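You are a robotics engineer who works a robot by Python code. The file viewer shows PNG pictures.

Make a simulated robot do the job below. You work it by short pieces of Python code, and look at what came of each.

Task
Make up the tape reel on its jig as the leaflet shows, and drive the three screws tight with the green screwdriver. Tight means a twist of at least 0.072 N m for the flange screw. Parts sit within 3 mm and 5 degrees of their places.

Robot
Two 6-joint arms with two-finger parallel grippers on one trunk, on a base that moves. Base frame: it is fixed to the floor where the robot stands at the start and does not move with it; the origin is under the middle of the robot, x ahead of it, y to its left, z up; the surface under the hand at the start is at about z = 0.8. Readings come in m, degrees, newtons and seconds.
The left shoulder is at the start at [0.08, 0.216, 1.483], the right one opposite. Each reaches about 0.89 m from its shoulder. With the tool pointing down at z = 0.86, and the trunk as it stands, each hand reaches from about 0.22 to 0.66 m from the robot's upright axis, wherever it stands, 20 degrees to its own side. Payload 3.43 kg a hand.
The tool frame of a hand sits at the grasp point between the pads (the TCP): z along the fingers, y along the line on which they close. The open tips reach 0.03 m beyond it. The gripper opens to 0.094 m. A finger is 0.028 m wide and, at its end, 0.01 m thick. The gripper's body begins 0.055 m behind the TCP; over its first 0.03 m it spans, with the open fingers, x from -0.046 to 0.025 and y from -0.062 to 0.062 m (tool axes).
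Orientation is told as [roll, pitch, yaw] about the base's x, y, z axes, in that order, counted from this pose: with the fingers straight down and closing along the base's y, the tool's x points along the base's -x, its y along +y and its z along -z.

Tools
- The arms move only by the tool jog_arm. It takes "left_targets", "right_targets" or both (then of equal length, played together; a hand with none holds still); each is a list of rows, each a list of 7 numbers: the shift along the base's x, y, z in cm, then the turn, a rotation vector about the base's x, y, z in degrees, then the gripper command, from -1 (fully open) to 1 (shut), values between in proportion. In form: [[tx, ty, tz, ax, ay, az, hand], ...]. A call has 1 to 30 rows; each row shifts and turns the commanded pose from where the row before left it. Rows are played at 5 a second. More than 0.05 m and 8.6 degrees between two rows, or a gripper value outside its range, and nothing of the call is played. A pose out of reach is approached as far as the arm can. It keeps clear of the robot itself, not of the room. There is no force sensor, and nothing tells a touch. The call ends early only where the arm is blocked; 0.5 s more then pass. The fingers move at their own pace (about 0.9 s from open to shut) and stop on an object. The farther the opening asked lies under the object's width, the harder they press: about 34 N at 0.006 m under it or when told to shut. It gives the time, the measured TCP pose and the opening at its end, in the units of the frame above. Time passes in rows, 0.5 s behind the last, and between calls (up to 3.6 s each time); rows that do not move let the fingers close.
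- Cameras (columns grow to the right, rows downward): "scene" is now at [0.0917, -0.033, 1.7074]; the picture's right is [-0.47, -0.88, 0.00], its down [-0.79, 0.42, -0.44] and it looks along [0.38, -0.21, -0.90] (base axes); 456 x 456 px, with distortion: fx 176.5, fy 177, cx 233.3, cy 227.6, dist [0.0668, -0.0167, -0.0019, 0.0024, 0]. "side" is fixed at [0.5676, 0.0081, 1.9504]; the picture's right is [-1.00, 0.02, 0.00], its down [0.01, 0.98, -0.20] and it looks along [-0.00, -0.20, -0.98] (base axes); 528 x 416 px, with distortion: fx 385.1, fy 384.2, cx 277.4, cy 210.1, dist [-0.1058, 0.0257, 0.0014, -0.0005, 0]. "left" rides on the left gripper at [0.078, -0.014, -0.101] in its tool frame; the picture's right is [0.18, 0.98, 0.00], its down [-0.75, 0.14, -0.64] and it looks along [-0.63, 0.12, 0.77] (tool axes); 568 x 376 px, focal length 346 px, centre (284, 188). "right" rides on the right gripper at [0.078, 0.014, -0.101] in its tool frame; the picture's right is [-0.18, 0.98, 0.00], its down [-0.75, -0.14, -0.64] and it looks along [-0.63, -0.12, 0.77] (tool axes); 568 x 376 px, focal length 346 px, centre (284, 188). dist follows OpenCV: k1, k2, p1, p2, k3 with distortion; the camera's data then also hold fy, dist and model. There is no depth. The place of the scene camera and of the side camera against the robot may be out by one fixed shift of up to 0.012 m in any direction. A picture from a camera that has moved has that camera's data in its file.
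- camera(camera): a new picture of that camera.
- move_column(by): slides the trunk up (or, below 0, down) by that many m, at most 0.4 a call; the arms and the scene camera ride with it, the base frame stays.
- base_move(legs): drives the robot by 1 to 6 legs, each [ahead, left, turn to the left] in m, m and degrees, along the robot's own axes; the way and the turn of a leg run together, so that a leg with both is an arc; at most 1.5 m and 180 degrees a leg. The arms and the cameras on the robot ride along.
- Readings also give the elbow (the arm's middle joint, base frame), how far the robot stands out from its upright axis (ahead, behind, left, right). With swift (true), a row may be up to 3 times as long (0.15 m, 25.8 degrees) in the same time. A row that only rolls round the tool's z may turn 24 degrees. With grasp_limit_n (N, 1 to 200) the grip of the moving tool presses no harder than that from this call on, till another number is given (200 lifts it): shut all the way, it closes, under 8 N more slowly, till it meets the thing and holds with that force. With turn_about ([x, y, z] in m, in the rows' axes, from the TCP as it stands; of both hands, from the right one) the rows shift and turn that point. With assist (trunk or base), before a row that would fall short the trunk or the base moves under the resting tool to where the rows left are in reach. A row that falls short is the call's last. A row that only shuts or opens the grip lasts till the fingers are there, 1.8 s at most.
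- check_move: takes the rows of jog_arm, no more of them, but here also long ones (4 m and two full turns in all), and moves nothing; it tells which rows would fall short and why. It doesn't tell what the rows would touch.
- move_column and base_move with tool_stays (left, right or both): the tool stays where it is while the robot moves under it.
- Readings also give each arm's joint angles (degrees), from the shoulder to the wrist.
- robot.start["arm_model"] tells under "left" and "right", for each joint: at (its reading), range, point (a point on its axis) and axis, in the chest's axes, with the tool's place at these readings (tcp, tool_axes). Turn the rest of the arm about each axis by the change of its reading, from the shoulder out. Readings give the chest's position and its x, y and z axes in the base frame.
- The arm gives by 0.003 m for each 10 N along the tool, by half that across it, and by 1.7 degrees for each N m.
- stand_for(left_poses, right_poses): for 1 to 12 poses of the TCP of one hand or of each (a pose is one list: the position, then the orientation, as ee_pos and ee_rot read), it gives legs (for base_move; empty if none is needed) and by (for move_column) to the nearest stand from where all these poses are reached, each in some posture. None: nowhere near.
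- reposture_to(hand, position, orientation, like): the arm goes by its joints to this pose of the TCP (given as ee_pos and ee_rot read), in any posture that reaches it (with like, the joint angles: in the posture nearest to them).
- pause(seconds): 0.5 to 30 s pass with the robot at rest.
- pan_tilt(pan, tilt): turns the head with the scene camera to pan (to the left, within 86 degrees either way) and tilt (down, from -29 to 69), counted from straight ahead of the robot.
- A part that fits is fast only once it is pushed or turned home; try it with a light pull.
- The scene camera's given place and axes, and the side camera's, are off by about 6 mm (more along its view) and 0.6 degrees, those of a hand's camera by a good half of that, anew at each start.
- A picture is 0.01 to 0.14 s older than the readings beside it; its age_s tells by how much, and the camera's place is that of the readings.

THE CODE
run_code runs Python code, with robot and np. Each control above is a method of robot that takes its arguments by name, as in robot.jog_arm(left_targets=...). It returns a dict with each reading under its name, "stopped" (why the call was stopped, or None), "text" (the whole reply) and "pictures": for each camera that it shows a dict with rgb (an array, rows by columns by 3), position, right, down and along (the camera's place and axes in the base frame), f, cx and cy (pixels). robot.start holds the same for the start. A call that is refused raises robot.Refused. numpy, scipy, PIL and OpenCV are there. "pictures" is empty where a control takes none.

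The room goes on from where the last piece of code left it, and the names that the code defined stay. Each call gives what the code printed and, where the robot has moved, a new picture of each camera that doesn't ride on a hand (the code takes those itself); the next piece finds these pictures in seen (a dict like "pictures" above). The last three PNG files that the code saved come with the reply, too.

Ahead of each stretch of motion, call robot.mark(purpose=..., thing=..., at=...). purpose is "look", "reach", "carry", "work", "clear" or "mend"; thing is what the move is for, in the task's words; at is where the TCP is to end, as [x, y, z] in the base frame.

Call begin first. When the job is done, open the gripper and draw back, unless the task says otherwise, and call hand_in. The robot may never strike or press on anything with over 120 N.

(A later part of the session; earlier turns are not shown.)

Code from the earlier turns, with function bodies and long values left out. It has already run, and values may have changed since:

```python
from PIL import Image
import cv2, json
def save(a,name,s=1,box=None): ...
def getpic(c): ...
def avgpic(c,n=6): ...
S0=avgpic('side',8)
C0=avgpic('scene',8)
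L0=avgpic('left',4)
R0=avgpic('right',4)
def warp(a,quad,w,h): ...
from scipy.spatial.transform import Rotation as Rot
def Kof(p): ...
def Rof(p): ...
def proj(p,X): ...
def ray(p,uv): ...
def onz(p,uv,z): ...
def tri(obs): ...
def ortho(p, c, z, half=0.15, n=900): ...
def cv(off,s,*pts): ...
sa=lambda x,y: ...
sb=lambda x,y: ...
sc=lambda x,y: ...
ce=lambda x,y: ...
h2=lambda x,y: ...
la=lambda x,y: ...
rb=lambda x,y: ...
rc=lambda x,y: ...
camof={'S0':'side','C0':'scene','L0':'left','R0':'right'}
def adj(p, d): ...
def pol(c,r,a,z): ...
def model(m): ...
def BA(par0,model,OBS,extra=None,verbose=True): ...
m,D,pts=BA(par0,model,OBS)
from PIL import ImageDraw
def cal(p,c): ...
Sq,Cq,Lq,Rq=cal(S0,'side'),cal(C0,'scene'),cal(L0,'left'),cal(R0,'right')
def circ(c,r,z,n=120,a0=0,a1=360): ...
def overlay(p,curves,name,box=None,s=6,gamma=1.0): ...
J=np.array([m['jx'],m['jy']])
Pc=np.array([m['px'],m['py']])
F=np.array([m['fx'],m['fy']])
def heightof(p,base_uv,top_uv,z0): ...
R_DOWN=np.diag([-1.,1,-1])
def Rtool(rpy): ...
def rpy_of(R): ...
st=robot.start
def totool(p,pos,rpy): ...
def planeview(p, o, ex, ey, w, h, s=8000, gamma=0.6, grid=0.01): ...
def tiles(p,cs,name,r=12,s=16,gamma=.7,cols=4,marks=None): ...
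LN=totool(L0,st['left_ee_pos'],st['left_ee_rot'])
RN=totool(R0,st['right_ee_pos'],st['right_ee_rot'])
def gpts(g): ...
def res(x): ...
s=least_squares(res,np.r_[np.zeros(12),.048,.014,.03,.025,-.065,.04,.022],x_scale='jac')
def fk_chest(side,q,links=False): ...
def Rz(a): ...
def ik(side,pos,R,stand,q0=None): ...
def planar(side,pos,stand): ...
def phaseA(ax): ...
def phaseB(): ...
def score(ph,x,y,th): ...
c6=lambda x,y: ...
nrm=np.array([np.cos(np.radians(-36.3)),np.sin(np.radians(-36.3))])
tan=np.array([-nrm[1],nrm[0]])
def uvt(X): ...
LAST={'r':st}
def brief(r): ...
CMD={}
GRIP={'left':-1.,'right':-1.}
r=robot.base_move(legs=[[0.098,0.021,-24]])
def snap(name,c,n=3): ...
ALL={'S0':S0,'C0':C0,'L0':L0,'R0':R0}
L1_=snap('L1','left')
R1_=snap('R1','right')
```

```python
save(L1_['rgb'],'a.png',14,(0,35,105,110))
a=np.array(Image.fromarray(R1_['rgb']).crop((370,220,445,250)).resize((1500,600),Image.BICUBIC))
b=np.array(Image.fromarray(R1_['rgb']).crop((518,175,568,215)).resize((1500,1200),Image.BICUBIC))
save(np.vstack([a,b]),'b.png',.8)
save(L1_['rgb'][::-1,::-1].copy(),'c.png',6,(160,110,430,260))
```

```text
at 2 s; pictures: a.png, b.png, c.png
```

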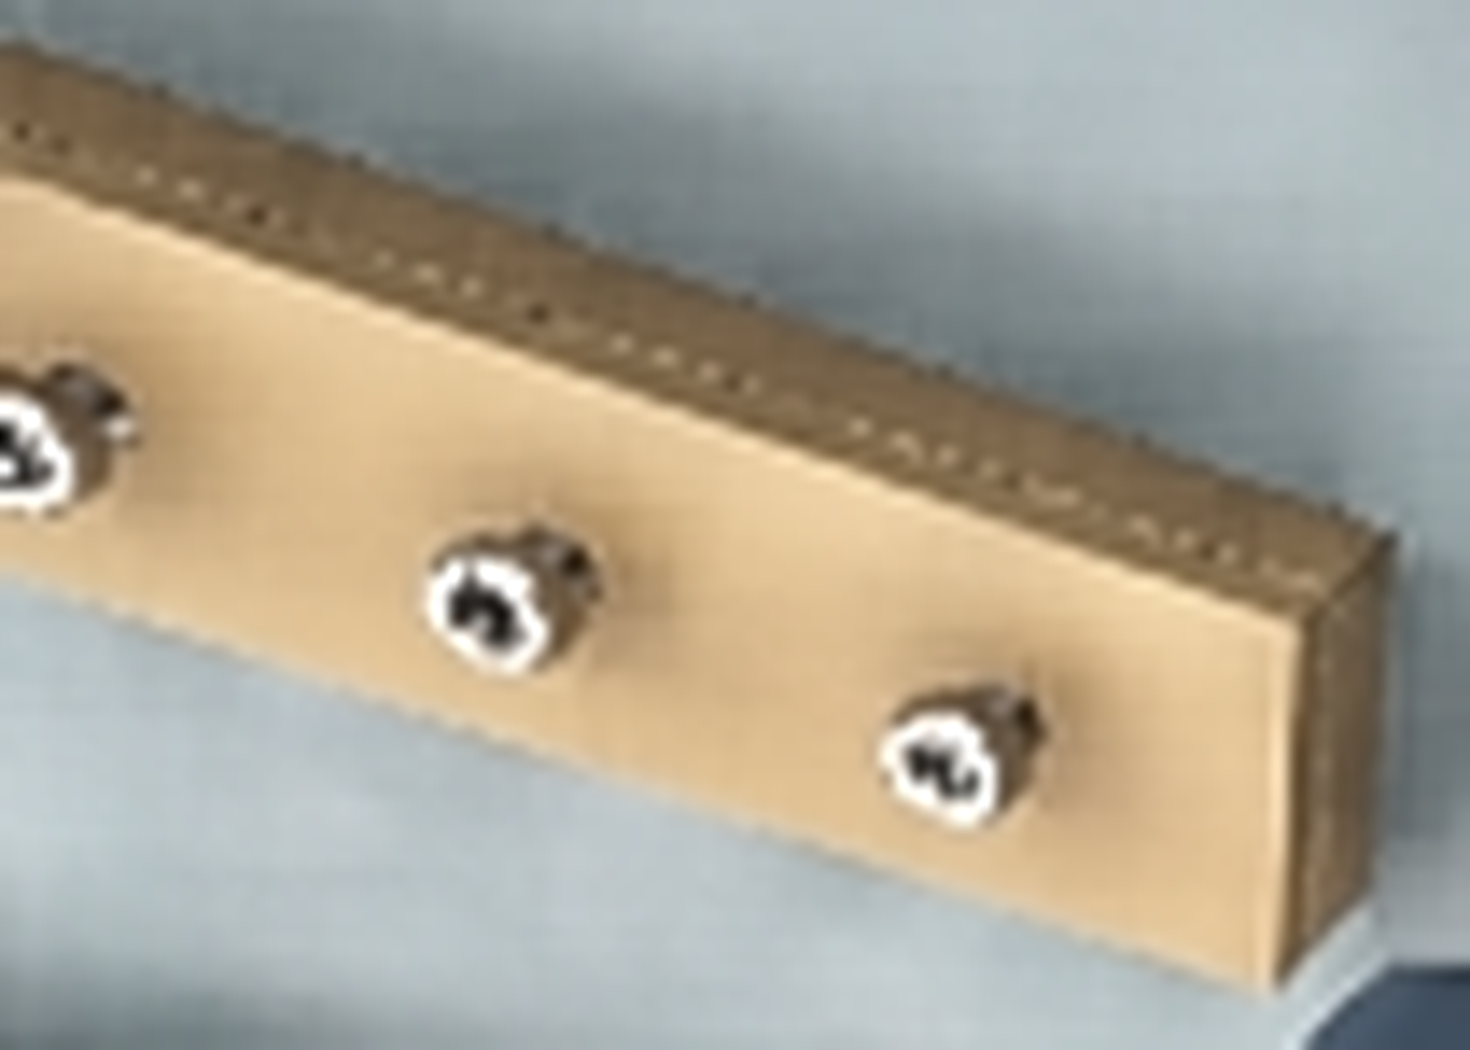

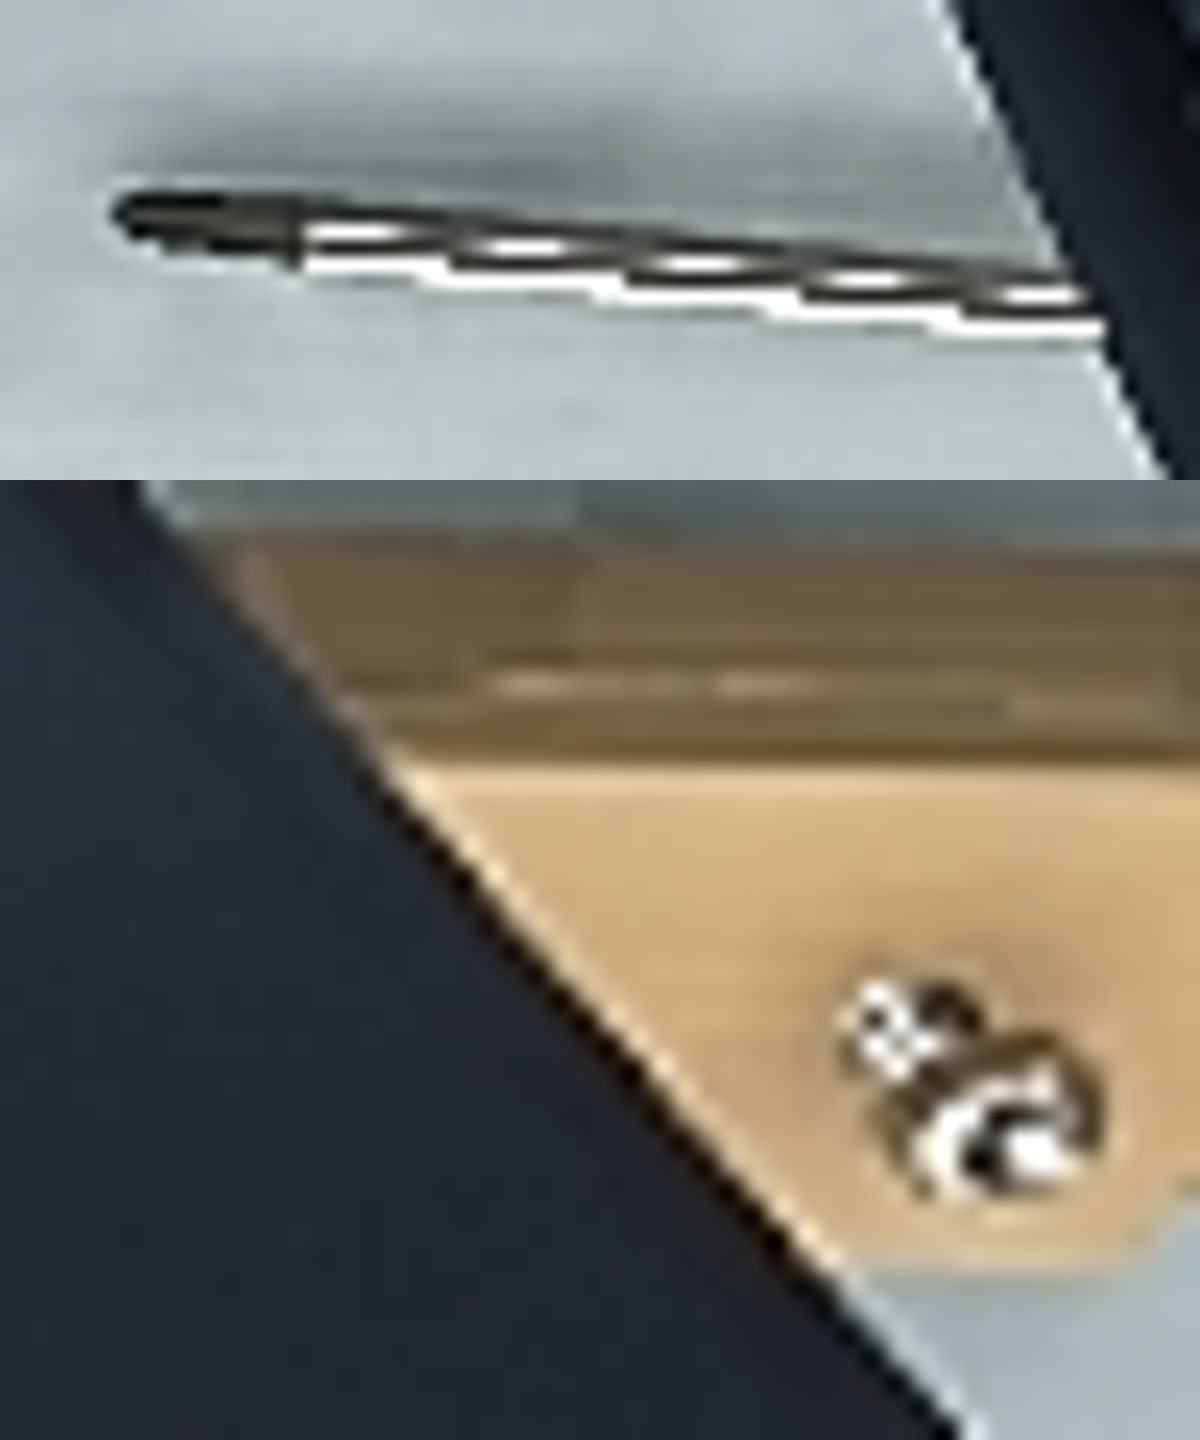

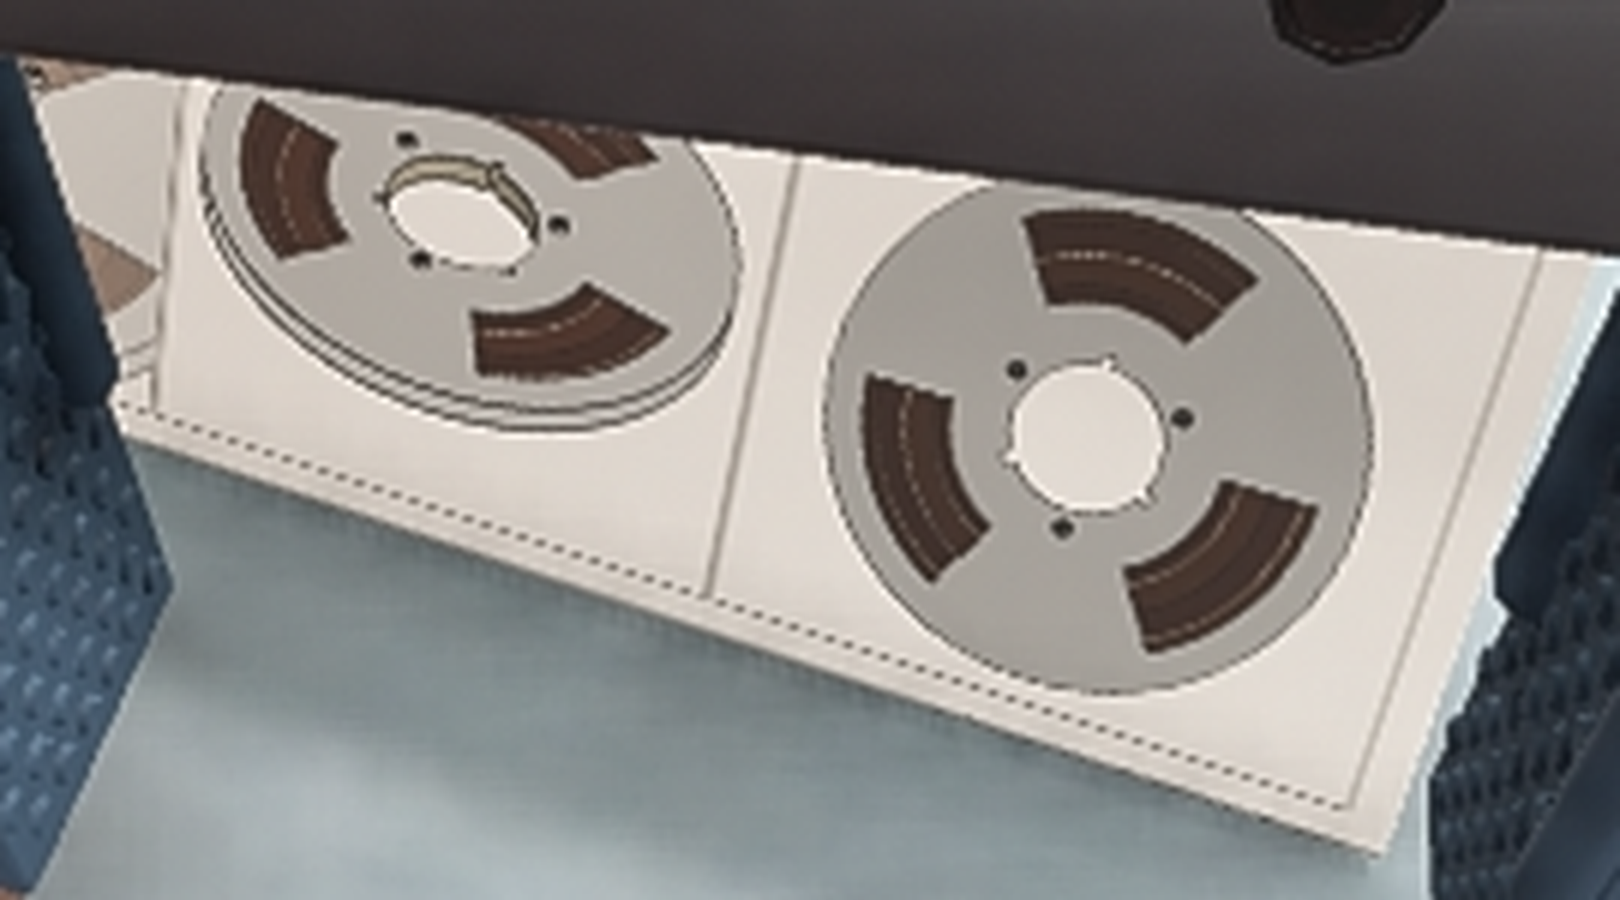

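```python
from scipy.interpolate import CubicSpline, PchipInterpolator
from scipy.spatial.transform import RotationSpline, Slerp
def Rd(yaw,pitch=0,roll=0): return Rz(yaw)@Rot.from_euler('xyz',[roll,pitch,0],degrees=True).as_matrix()@R_DOWN
CMD['left']=(np.array([.5682,-.2224,1.0588]),Rd(-24.35)); CMD['right']=(np.array([.2498,-.6031,1.0290]),Rd(-24.35))
def ease(n,acc=.3):
    t=(np.arange(n)+.5)/n; v=np.minimum(1,np.minimum(t,1-t)/acc); v=np.sin(v*np.pi/2)
    return np.cumsum(v)/v.sum()
def path(side,wps,n,start=None,acc=.3,w=.3):
    # wps: list of (pos,R); smooth curve through them, n rows
    P0=[start or CMD[side]]+list(wps)
    pos=np.array([p for p,_ in P0],float); Rs=Rot.from_matrix([R for _,R in P0])
    d=np.linalg.norm(np.diff(pos,axis=0),axis=1)+w*(Rs[1:]*Rs[:-1].inv()).magnitude()*.3+1e-6
    s=np.r_[0,np.cumsum(d)]/d.sum(); u=np.clip(ease(n,acc),0,1); s[-1]=1
    pp=PchipInterpolator(s,pos)(u) if len(P0)>2 else pos[0]+u[:,None]*(pos[1]-pos[0])
    rr=(RotationSpline(s,Rs)(u) if len(P0)>2 else Slerp(s,Rs)(u)).as_matrix()
    return [(p,R) for p,R in zip(pp,rr)]
def torows(side,poses,grip=None):
    p0,R0_=CMD[side]; rows=[]
    g=np.broadcast_to(GRIP[side] if grip is None else grip,(len(poses),))
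    for (p,R),gg in zip(poses,g):
        rows.append([float(v) for v in np.r_[(p-p0)*100,np.degrees(Rot.from_matrix(R@R0_.T).as_rotvec()),gg]]); p0,R0_=p,R
    return rows
def stand():
    r=LAST['r']; c=r['chest position']; return (c[0],c[1],r['robot x, y, heading'][2],c[2])
def simq(side,poses,std=None,q0=None,every=1):
    q=LAST['r'][side+'_joint angles'] if q0 is None else q0; out=[]
    for p,R in poses[::every]+[poses[-1]]:
        q,e,mg=ik(side,p,R,std or stand(),q); out.append(np.r_[q,e,mg])
    return np.array(out)
LOG=[]
def go(left=None,right=None,gl=None,gr=None,check=False,**kw):
    a={}
    if left is not None: a['left_targets']=torows('left',left,gl)
    if right is not None: a['right_targets']=torows('right',right,gr)
    if check:
        for k,v in a.items():
            v=np.array(v); print(k,len(v),'max step cm %.2f deg %.2f'%(np.linalg.norm(v[:,:3],axis=1).max(),np.linalg.norm(v[:,3:6],axis=1).max()))
        print(robot.check_move(**a)['text']); return
    r=robot.jog_arm(**a,**kw)
    for s_,ps in(('left',left),('right',right)):
        if ps is not None: CMD[s_]=(np.array(ps[-1][0]),np.array(ps[-1][1])); GRIP[s_]=a[s_+'_targets'][-1][6]
    LAST['r']=r; LOG.append((r,dict(CMD))); brief(r)
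    if r['stopped']: print(r['text'])
    return r
def gcmd(w): return float(np.clip(1-2*w/.094,-1,1))
AX=64.
preL=(pol(Pc,.146,AX,.965),Rd(AX-180)); preR=(pol(Pc,.146,AX+180,.965),Rd(AX))
midR=(np.array([.455,-.385,.965]),Rd(45)); midL=(np.array([.70,-.01,1.0]),Rd(-75))
pl=path('left',[midL],16); pr=path('right',[(np.array([.36,-.52,.99]),Rd(12)),midR],16)
go(pl,pr,check=True)
print(simq('left',pl,every=3).round(1)); print(simq('right',pr,every=3).round(1))
pl2=path('left',[preL],14,start=midL); pr2=path('right',[preR],14,start=midR)
print(simq('left',pl2,every=3).round(1)); print(simq('right',pr2,every=3).round(1)); print(preL[0],preR[0])
```

```text
left_targets 16 max step cm 2.05 deg 4.04
right_targets 16 max step cm 2.58 deg 6.17
every row is in reach
[[ -26.8   25.     0.    88.5    0.  -113.5   26.1    0.     1.5]
 [ -22.    22.7    0.    90.3    0.  -113.    12.9    0.     2. ]
 [ -14.9   20.3    0.    91.4    0.  -111.7   -6.3    0.     3.3]
 [  -7.6   19.1    0.    90.6    0.  -109.7  -25.7    0.     5.3]
 [  -0.5   19.2    0.    88.    -0.  -107.2  -44.6    0.     7.8]
 [   2.8   19.7    0.    86.1   -0.  -105.8  -53.4    0.     9.2]
 [   2.8   19.7    0.    86.1   -0.  -105.8  -53.4    0.     9.2]]
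[[  41.    11.1    0.   103.5    0.  -114.5  -42.     0.     0.5]
 [  34.2    9.9    0.   102.2    0.  -112.   -48.3    0.     3. ]
 [  24.4    8.6    0.   100.4    0.  -109.   -56.7    0.     6. ]
 [  14.2    7.8    0.    98.8    0.  -106.6  -62.6    0.     8.4]
 [   3.6    7.7    0.    97.     0.  -104.7  -66.2    0.    10.3]
 [  -1.6    8.     0.    96.     0.  -104.   -67.8    0.    11. ]
 [  -1.6    8.     0.    96.     0.  -104.   -67.8    0.    11. ]]
[[   3.1   19.7    0.    86.    -0.  -105.7  -54.4    0.     9.3]
 [   6.9   19.9    0.    84.4   -0.  -104.3  -66.8    0.    10.7]
 [  11.7   20.7    0.    81.4   -0.  -102.1  -82.8    0.    12.9]
 [  16.4   22.2    0.    77.5   -0.   -99.6  -98.7    0.    15.4]
 [  19.9   23.8    0.    73.7   -0.   -97.4 -110.8    0.    17.6]
 [  20.2   23.9    0.    73.3   -0.   -97.2 -111.8    0.    17.8]]
[[  -2.3    8.2    0.    95.8    0.  -103.9  -67.4    0.    11.1]
 [ -10.8   11.2    0.    91.8    0.  -103.   -62.9    0.    12. ]
 [ -20.5   17.3    0.    83.3    0.  -100.6  -58.4    0.    14.4]
 [ -28.5   25.7    0.    70.4    0.   -96.2  -55.6    0.    18.8]
 [ -33.7   34.5    0.    55.9    0.   -90.3  -54.4    0.    24.7]
 [ -34.    35.3    0.    54.4    0.   -89.7  -54.4    0.    25.3]]
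[0.7596 0.1271 0.965 ] [ 0.6316 -0.1354  0.965 ]
at 2 s; pictures: scene, side
```

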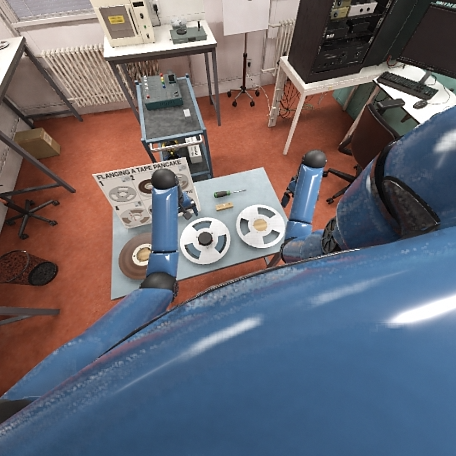

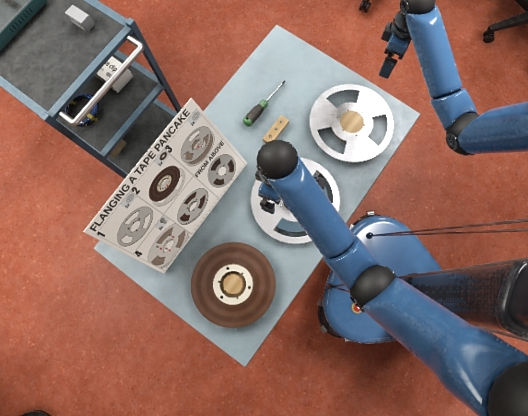

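```python
robot.mark(purpose='reach',thing='tape pancake',at=[float(v) for v in preR[0]])
r=go(pl,pr)
def snap(name,c,n=3):
    p=avgpic(c,n); r=LAST['r']
    if c in('left','right'):
        p['ee']=(np.array(r[c+'_ee_pos']),np.array(r[c+'_ee_rot'])); p['open']=r[c+'_opening']; p['cmd']=CMD[c]
    ALL[name]=p; camof[name]=c
    return p
L2_=snap('L2','left'); R2_=snap('R2','right')
save(L2_['rgb'],'a.png',2.5); save(R2_['rgb'],'b.png',2.5)
```

```text
t 5.6 stopped None
  left [0.7019, -0.0104, 0.999] [-0.2, 0.1, -74.8] open 0.0942 [2.8, 19.6, 0.0, 86.1, 0.1, -105.9, -53.1]  read-cmd mm [ 1.9 -0.4 -1. ] deg [0.04 0.22 0.2 ]
  right [0.4569, -0.3863, 0.965] [-0.3, -0.1, 45.0] open 0.094 [-1.5, 7.9, 0.0, 96.0, 0.0, -103.6, -67.9]  read-cmd mm [ 1.9 -1.3  0. ] deg [-0.14 -0.28 -0.  ]
  base [0.1011, 0.0029, -24.4] chest [0.1011, 0.0006, 1.4824]
at 6 s; pictures: scene, side, a.png, b.png
```

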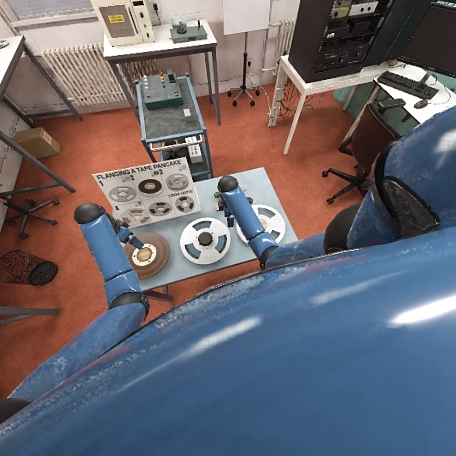

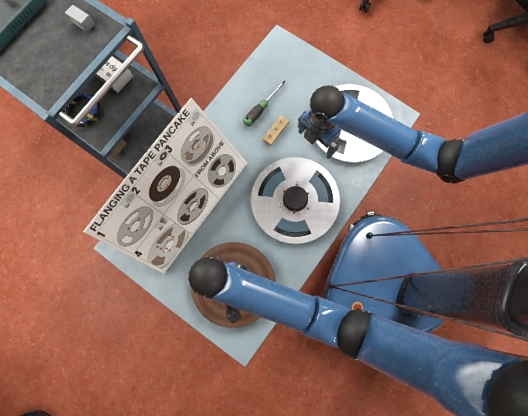

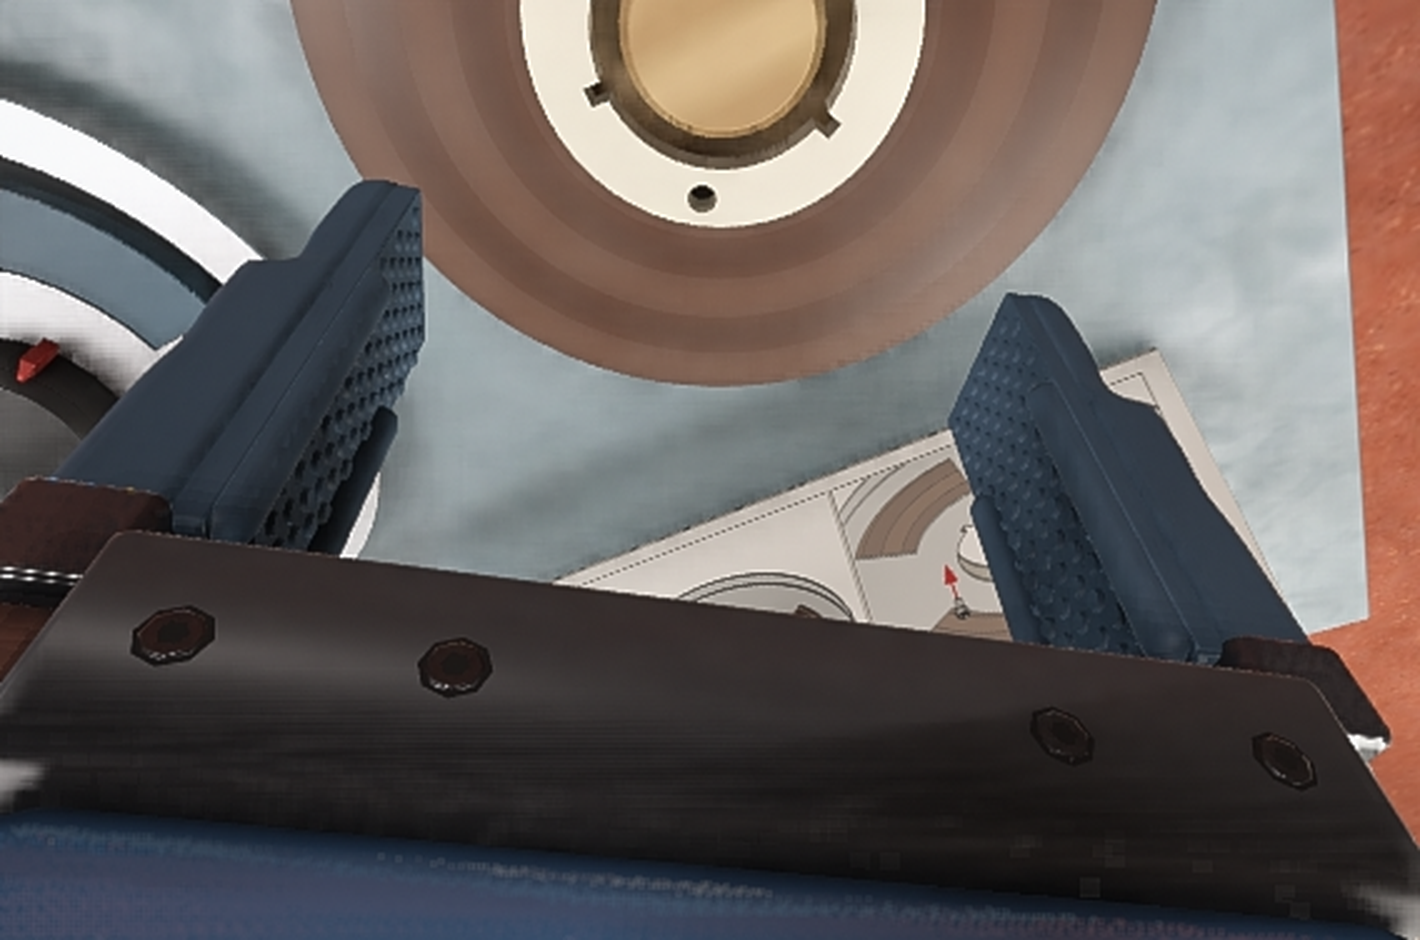

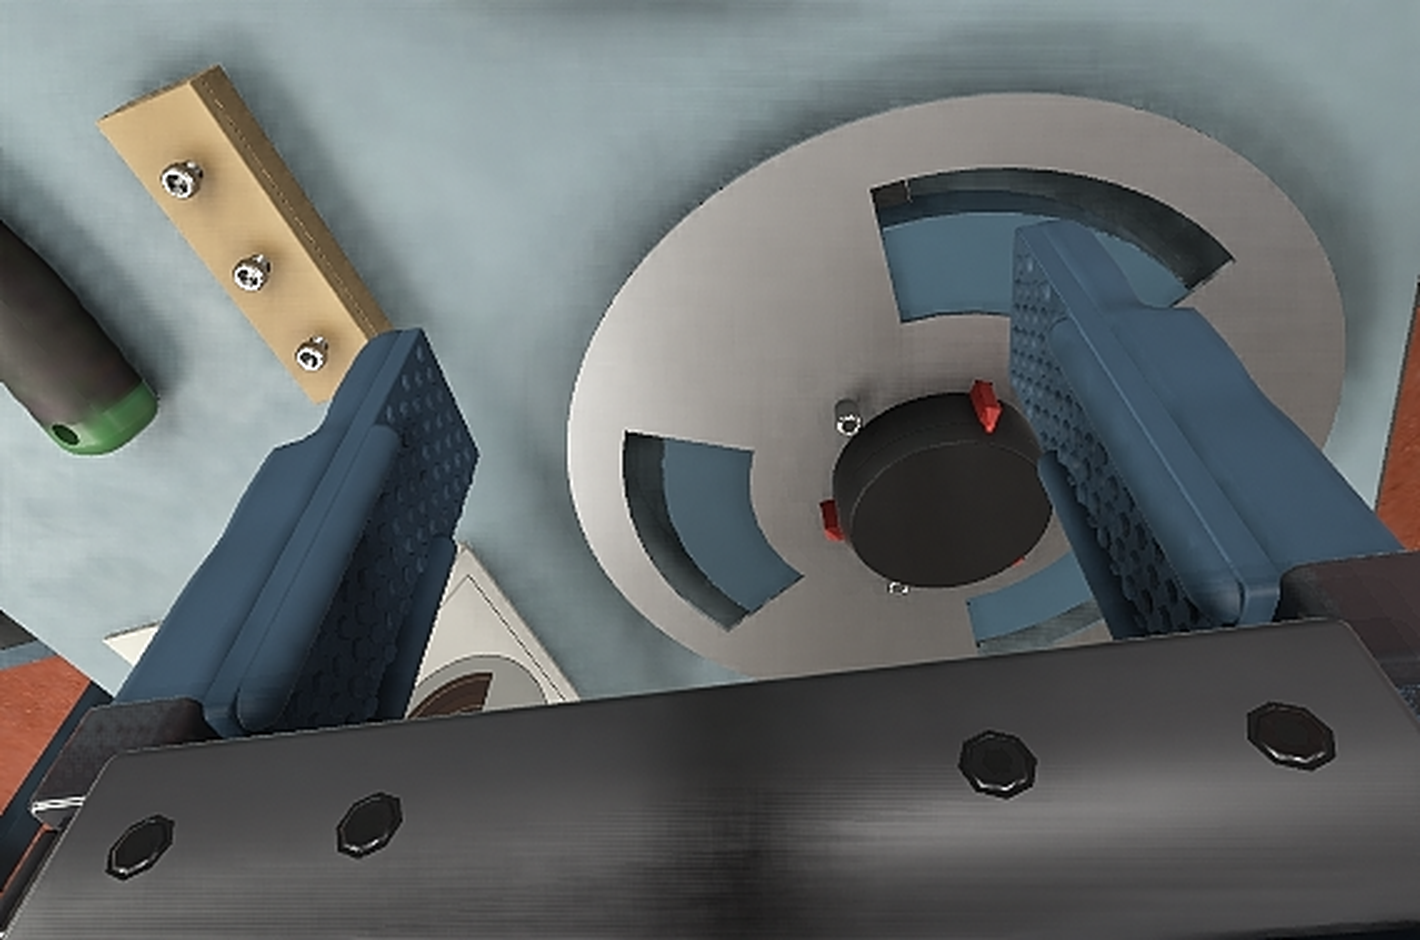

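```python
S2=snap('S2','side',4)
pl2=path('left',[preL],14); pr2=path('right',[preR],14)
robot.mark(purpose='reach',thing='tape pancake',at=[float(v) for v in preR[0]])
r=go(pl2,pr2)
L3_=snap('L3','left'); R3_=snap('R3','right')
save(L3_['rgb'],'a.png',2.5); save(R3_['rgb'],'b.png',2.5)
save(R2_['rgb'],'c.png',9,(20,20,170,170))
```

```text
t 8.7 stopped None
  left [0.7611, 0.1279, 0.9628] [0.0, 0.0, -116.3] open 0.0942 [20.2, 23.8, 0.0, 73.3, -0.1, -97.1, -112.0]  read-cmd mm [ 1.5  0.8 -2.2] deg [ 0.   0.  -0.3]
  right [0.6337, -0.1376, 0.9649] [0.0, -0.1, 63.9] open 0.094 [-33.8, 34.7, 0.0, 55.5, 0.1, -90.1, -54.5]  read-cmd mm [ 2.1 -2.2 -0.1] deg [ 0.09 -0.04 -0.1 ]
  base [0.1011, 0.0029, -24.4] chest [0.1012, 0.0008, 1.4824]
at 9 s; pictures: scene, side, a.png, b.png, c.png
```

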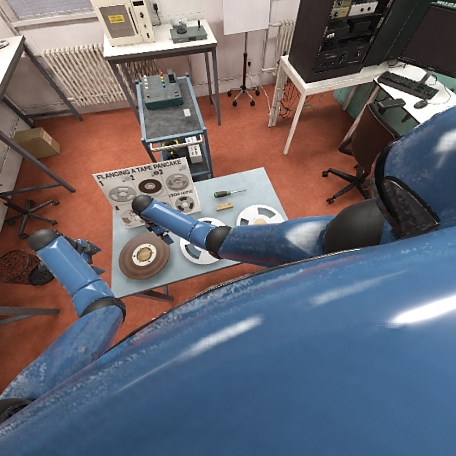

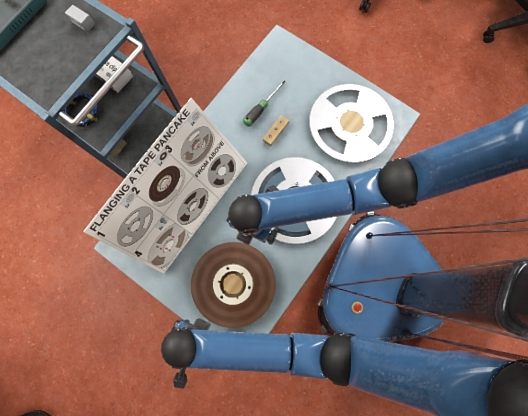

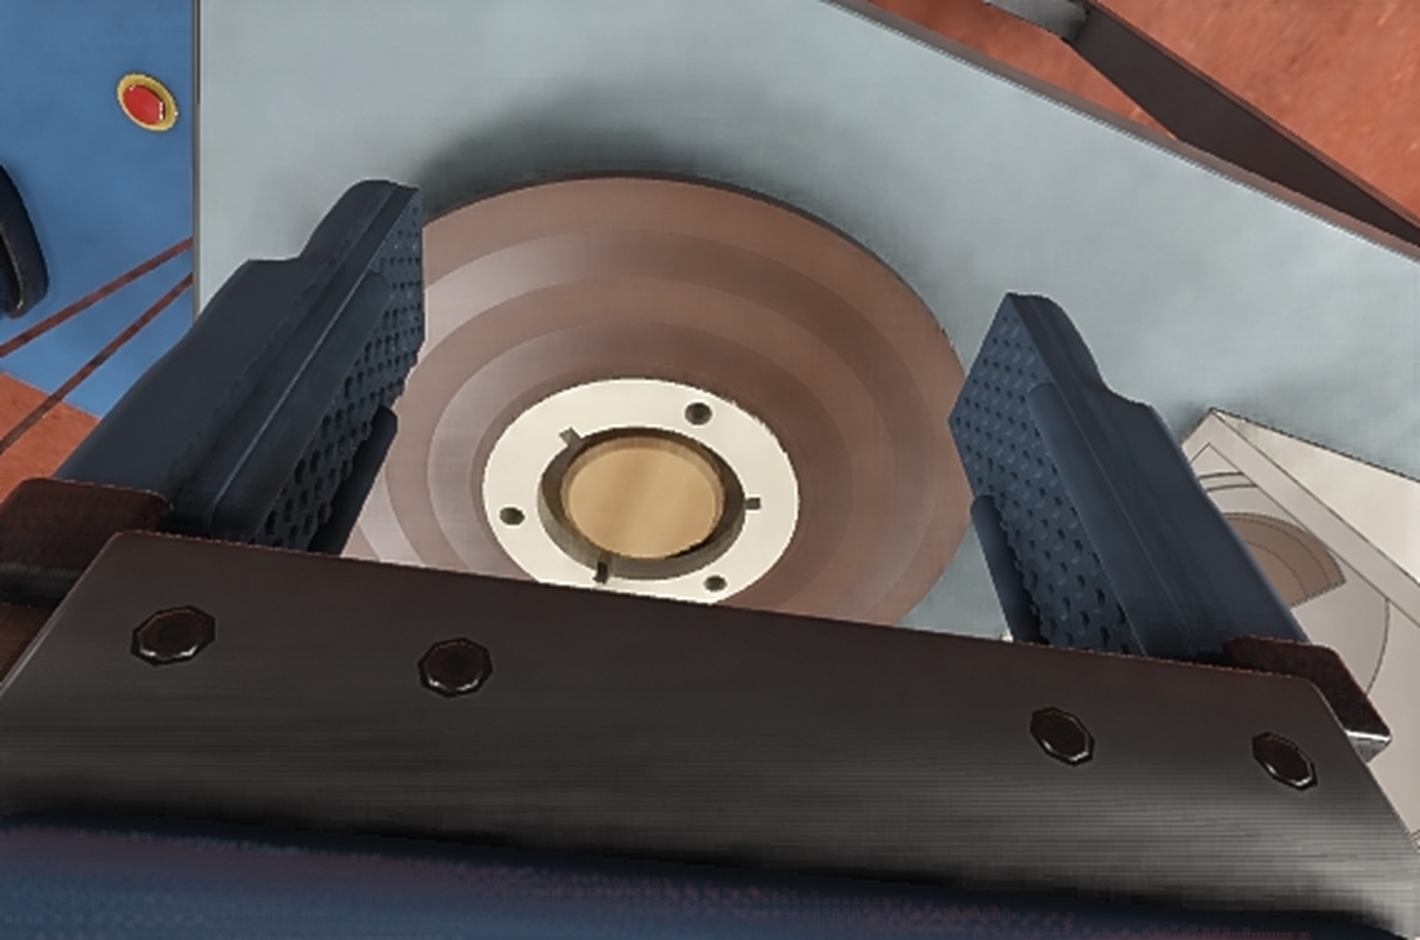

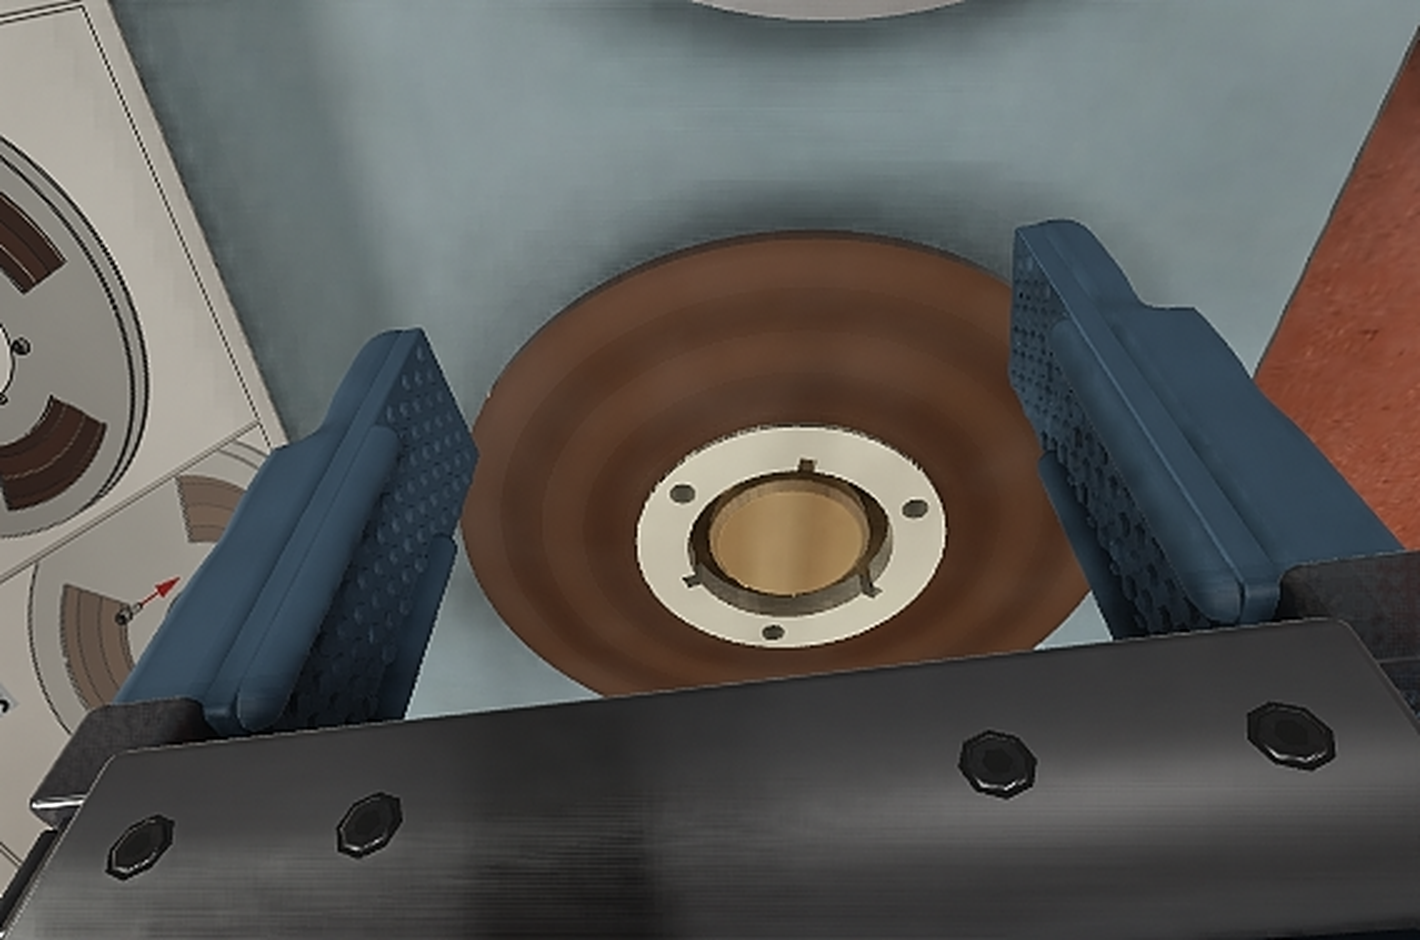

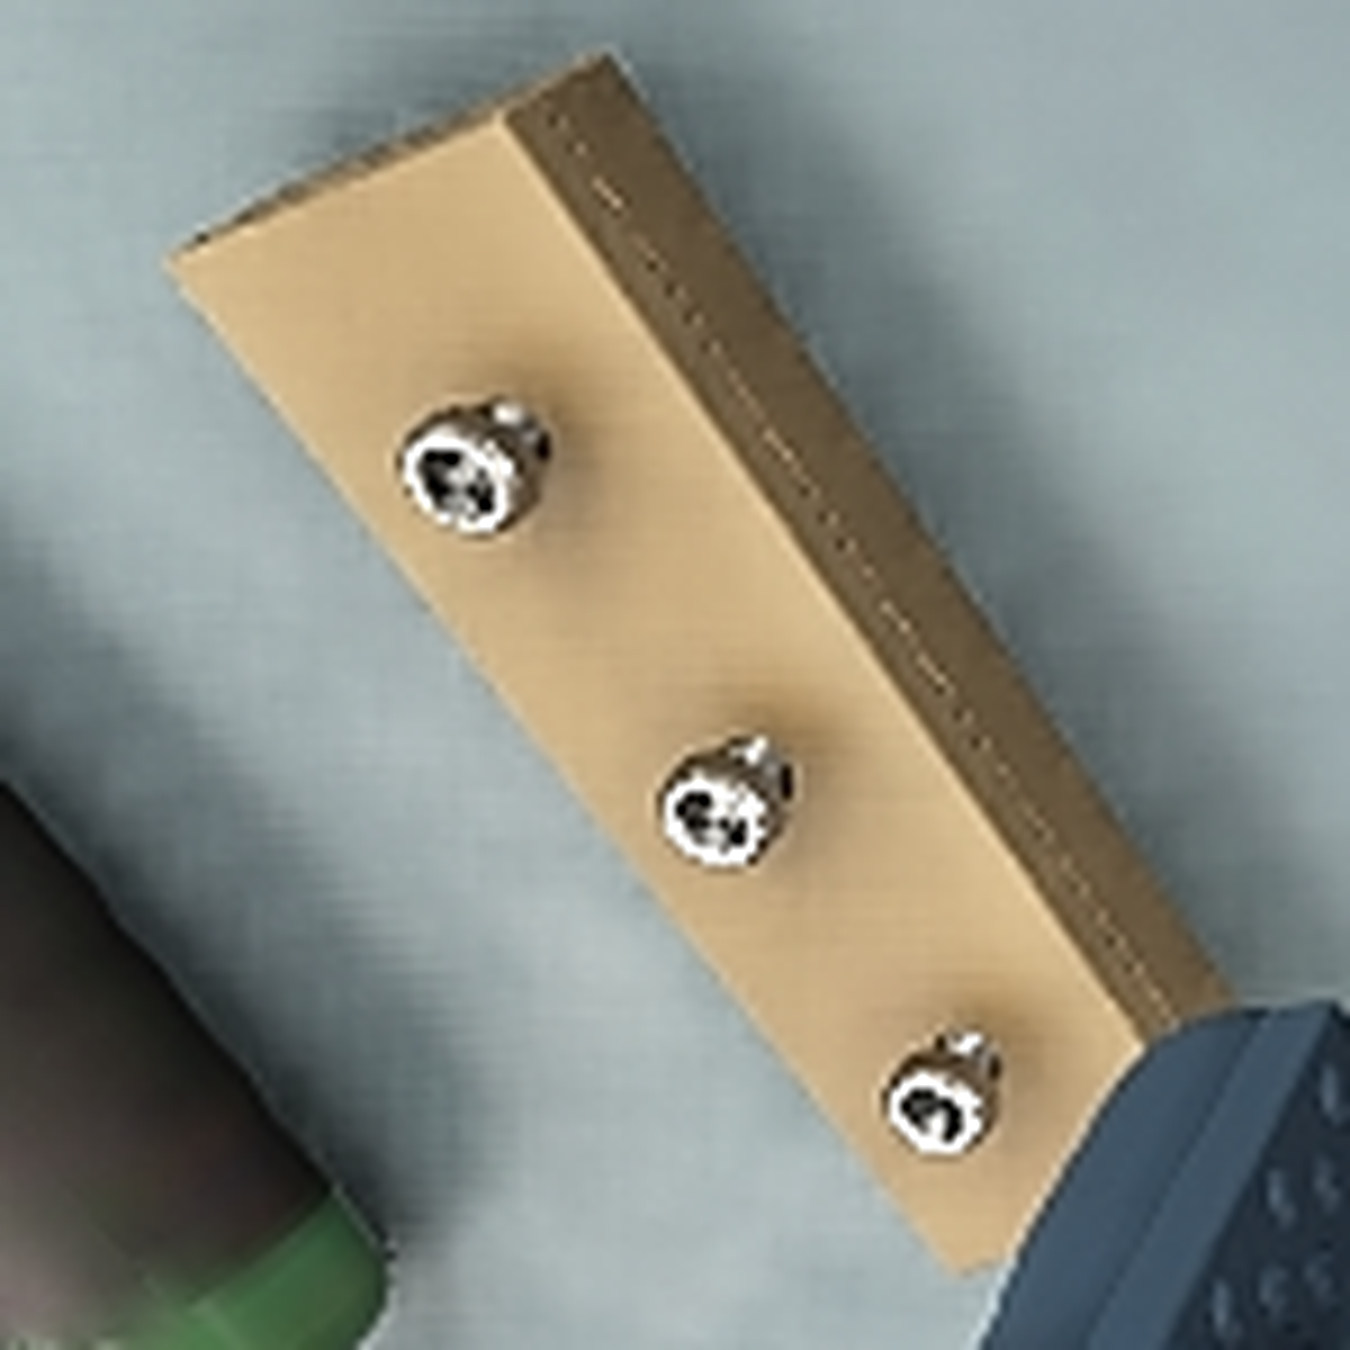

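```python
from scipy.ndimage import map_coordinates, gaussian_filter
# nominal mount (tool frame)
qs=[]
for n_,p in ALL.items():
    if 'ee' in p:
        q=totool(p,*p['ee']); Rm=Rof(q); pos=q['position'].copy()
        if camof[n_]=='right':
            Mi=np.diag([1,-1,1.]); pos=Mi@pos; Rm=np.diag([-1,1,1.])@Rm@Mi
        qs.append((pos,Rm)); print(n_,pos,Rot.from_matrix(Rm).as_rotvec(degrees=True))
Rm=Rot.from_matrix([R for _,R in qs]).mean().as_matrix(); pm=np.array([.078,-.014,-.101]); print(np.mean([p for p,_ in qs],0),Rm)
Mi=np.diag([1,-1,1.]); Rr_=np.diag([-1,1,1.])@Rm@Mi
NOM={'left':dict(position=pm,right=Rm[0],down=Rm[1],along=Rm[2],f=346.4,cx=284.,cy=188.),
     'right':dict(position=Mi@pm,right=Rr_[0],down=Rr_[1],along=Rr_[2],f=346.4,cx=284.,cy=188.)}
def toolpose(p,c):
    # mean of the pose reading and the pose implied by the camera's data
    R1=Rtool(p['ee'][1]); R2=Rof(p).T@Rof(NOM[c]); R=Rot.from_matrix([R1,R2]).mean().as_matrix()
    return (p['ee'][0]+p['position']-R@NOM[c]['position'])/2,R
def handcam(p,c,dm,dp=np.zeros(6),T=None):
    t,R=T or p.setdefault('T',toolpose(p,c)); t=t+dp[:3]; R=Rot.from_rotvec(dp[3:]).as_matrix()@R
    q=adj(NOM[c],dm); o=dict(q); o['position']=t+R@q['position']
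    for k in('right','down','along'): o[k]=R@q[k]
    o['rgb']=p['rgb']; return o
def box(x,y,z): return np.array([[a,b,c] for a in x for b in y for c in z])
def gmask(c,dm,opening,dil=4):
    q=adj(NOM[c],dm); h=opening/2+.0025; M=np.zeros((376,568),np.uint8)
    bs=[box((-.025,.025),(-.05,.05),(-.055,-.085))]
    for sg in(1,-1):
        bs+=[box((-.014,.014),(sg*h,sg*(h+.01)),(.03,0)),box((-.014,.014),(sg*(h-.0025),sg*(h+.015)),(.003,-.055)),box((-.017,.017),(sg*h,sg*(h+.017)),(-.045,-.06))]
    for b in bs: cv2.fillConvexPoly(M,cv2.convexHull(np.clip(proj(q,b),-3000,3000).astype(np.int32)),1)
    cv2.fillConvexPoly(M,cv2.convexHull(np.r_[proj(q,[[.025,-.05,-.055],[.025,.05,-.055]]),[[0,376],[568,376],[0,330],[568,330]]].astype(np.int32)),1)
    return cv2.dilate(M,np.ones((2*dil+1,2*dil+1),np.uint8))
def arc(c,r,z,a0,a1,n,sgn,mode):
    a=np.radians(np.linspace(a0,a1,n,endpoint=(a1-a0)<359)); e=np.c_[np.cos(a),np.sin(a),0*a]
    return np.array([c[0],c[1],z])+r*e, np.c_[-e[:,1],e[:,0],0*a], sgn*e, np.full(n,mode)
def rad(c,r0,r1,z,ang,n,sgn,mode):
    a=np.radians(ang); e=np.array([np.cos(a),np.sin(a),0]); t=np.linspace(r0,r1,n)[:,None]
    return np.array([c[0],c[1],z])+t*e, np.tile(e,(n,1)), np.tile(sgn*np.array([-e[1],e[0],0]),(n,1)), np.full(n,mode)
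def cat(cs): return [np.concatenate([c[i] for c in cs]) for i in range(4)]
# mode 0: always, 1: only where the wall is hidden, 2: only where the wall is seen
def flange_curves(c,z,a,m,bore=False):
    cs=[arc(c,m['Rf'],z,0,360,120,1,1)]
    for k in range(3):
        b=a+120*k
        cs+=[arc(c,m['r2'],z,b-m['al']+3,b+m['al']-3,14,-1,1),arc(c,m['r1'],z,b-m['al']+4,b+m['al']-4,10,1,1),
             rad(c,m['r1']+.004,m['r2']-.004,z,b-m['al'],12,1,1),rad(c,m['r1']+.004,m['r2']-.004,z,b+m['al'],12,-1,1)]
        if bore: cs+=[arc(c,m['rb'],z,b+8,b+112,14,-1,1),arc(pol(c,m['rp'],b+60,0),m['rfh'],z,0,360,10,-1,1)]
    return cat(cs)
def pancake_curves(c,z,a,m):
    cs=[arc(c,m['Rh'],z,0,360,70,1,0),arc(c,m['Rt'],z-m['dt'],0,360,100,1,1)]
    for k in range(3):
        b=a+120*k
        cs+=[arc(c,m['rb'],z,b-52,b+52,14,-1,0),arc(pol(c,m['rp'],b,0),m['rph'],z,0,360,12,-1,0)]
    return cat(cs)
def find_edges(q,cu,mask=None,w=4,thr=12,minlen=0):
    X,Tn,Nn,mode=cu; uv=proj(q,X); t=proj(q,X+1e-4*Tn)-uv; t/=np.linalg.norm(t,axis=1)[:,None]; n=np.c_[-t[:,1],t[:,0]]
    v=q['position']-X; v/=np.linalg.norm(v,axis=1)[:,None]; f=(v*Nn).sum(1)
    H,W=q['rgb'].shape[:2]
    ok=((mode==0)|((mode==1)&(f<.12))|((mode==2)&(f>.1)))&(uv[:,0]>w+1)&(uv[:,0]<W-w-1)&(uv[:,1]>w+1)&(uv[:,1]<H-w-1)&((X-q['position'])@q['along']>.02)
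    if mask is not None: ok[ok]&=mask[uv[ok,1].astype(int),uv[ok,0].astype(int)]==0
    idx=np.where(ok)[0]
    if len(idx)==0: return idx,np.zeros((0,2)),np.zeros((0,2))
    s_=np.arange(-w-1,w+1.01,.25); img=q['rgb'].astype(float); prof=0
    for o in(-.7,0,.7):
        P_=uv[idx,None]+s_[None,:,None]*n[idx,None]+o*t[idx,None]-.5
        prof=prof+np.stack([map_coordinates(img[...,k],[P_[...,1],P_[...,0]],order=1,mode='nearest') for k in range(3)],-1)/3
    prof=gaussian_filter(prof,(0,2,0)); g=np.linalg.norm(np.gradient(prof,.25,axis=1),axis=2)/np.sqrt(3)
    gi=g[:,4:-4]; k=np.argmax(gi*np.exp(-.5*(s_[4:-4]/w)**2),1)+4; ar=np.arange(len(idx))
    for _ in range(3):
        k=np.clip(k+(g[ar,k+1]>g[ar,k]).astype(int)-(g[ar,k-1]>g[ar,k]).astype(int),2,len(s_)-3)
    a,b,c=g[ar,k-1],g[ar,k],g[ar,k+1]; off=s_[k]+.25*np.clip(.5*(a-c)/(a-2*b+c-1e-9),-1,1)
    good=(b>thr)&(np.abs(off)<w)
    return idx[good],(uv[idx]+off[:,None]*n[idx])[good],n[idx][good]
MP=dict(jx=m['jx'],jy=m['jy'],jz=m['jz'],ja=m['ja'],fx=m['fx'],fy=m['fy'],fz=m['fz'],fa=m['fa'],px=m['px'],py=m['py'],pzz=m['pzz'],pa=m['pa'],
        Rf=.1335,r1=.068,r2=.1125,al=30.,rb=.038,rp=.0476,rfh=.0027,rph=.004,Rh=.057,Rt=.1265,dt=.0025,gh=.0489,gxb=.025,gzb=-.066,gy1=.04,gy2=.022)
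def scene_curves(m):
    return {'J':flange_curves((m['jx'],m['jy']),m['jz'],m['ja'],m),'F':flange_curves((m['fx'],m['fy']),m['fz'],m['fa'],m,True),'P':pancake_curves((m['px'],m['py']),m['pzz'],m['pa'],m)}
DM={}
for c,N0,d in(('left',LN,s.x[:6]),('right',RN,s.x[6:12])):
    q=adj(N0,d); R_=Rof(NOM[c]); DM[c]=np.r_[R_@(q['position']-NOM[c]['position']),Rot.from_matrix(R_@Rof(q).T).as_rotvec()]
    print(c,DM[c][:3]*1000,np.degrees(DM[c][3:]),np.abs(Rof(adj(NOM[c],DM[c]))-Rof(q)).max())
DM['side']=D['side'].copy(); DP={}
def camq(n_,DM=DM,DP=DP):
    c=camof[n_]; p=ALL[n_]
    return handcam(p,c,DM[c],DP.get(n_,np.zeros(6))) if c in('left','right') else adj(p,DM[c])
def showfit(names,curves,fn,s_=1.25):
    ims=[]
    for n_ in names:
        q=camq(n_); im=Image.fromarray(q['rgb']).resize((int(q['rgb'].shape[1]*s_),int(q['rgb'].shape[0]*s_)),Image.BICUBIC); d=ImageDraw.Draw(im)
        for cu in curves.values():
            X=cu[0]; X=X[(X-q['position'])@q['along']>.02]
            for u,v in proj(q,X)*s_: d.ellipse([u-.7,v-.7,u+.7,v+.7],fill='lime')
        ims.append(np.array(im))
    while len(ims)%2: ims.append(ims[0]*0)
    save(np.vstack([np.hstack(ims[i:i+2]) for i in range(0,len(ims),2)]),fn)
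showfit(['L0','R0','L1','R1','L2','R2','L3','R3'],scene_curves(MP),'a.png')
```

```text
L0 [ 0.0782 -0.0164 -0.1022] [ 33.0793  27.5995 -76.0085]
R0 [ 0.0761 -0.0146 -0.1002] [ 33.1951  27.4398 -75.8761]
L1 [ 0.0787 -0.0143 -0.1011] [ 33.342   27.8333 -76.0833]
R1 [ 0.0775 -0.0132 -0.1015] [ 33.1839  27.6839 -75.9194]
L2 [ 0.0764 -0.0149 -0.1014] [ 33.3483  27.6157 -75.8752]
R2 [ 0.0765 -0.0129 -0.0996] [ 33.2417  27.6153 -75.9633]
L3 [ 0.075  -0.0126 -0.1015] [ 33.2435  27.5466 -75.8104]
R3 [ 0.0789 -0.0145 -0.1001] [ 33.231   27.5987 -76.0971]
[ 0.0772 -0.0142 -0.101 ] [[ 0.1837  0.983   0.0002]
 [-0.7536  0.1409 -0.6421]
 [-0.6312  0.1178  0.7666]]
left [-0.3032  2.8725  0.5958] [-0.196  -0.054  -0.0911] 5.551115123125783e-16
right [-1.4263 -2.2576  2.2783] [ 0.4814  0.044  -0.2878] 2.498001805406602e-16
at 9 s; pictures: a.png
```

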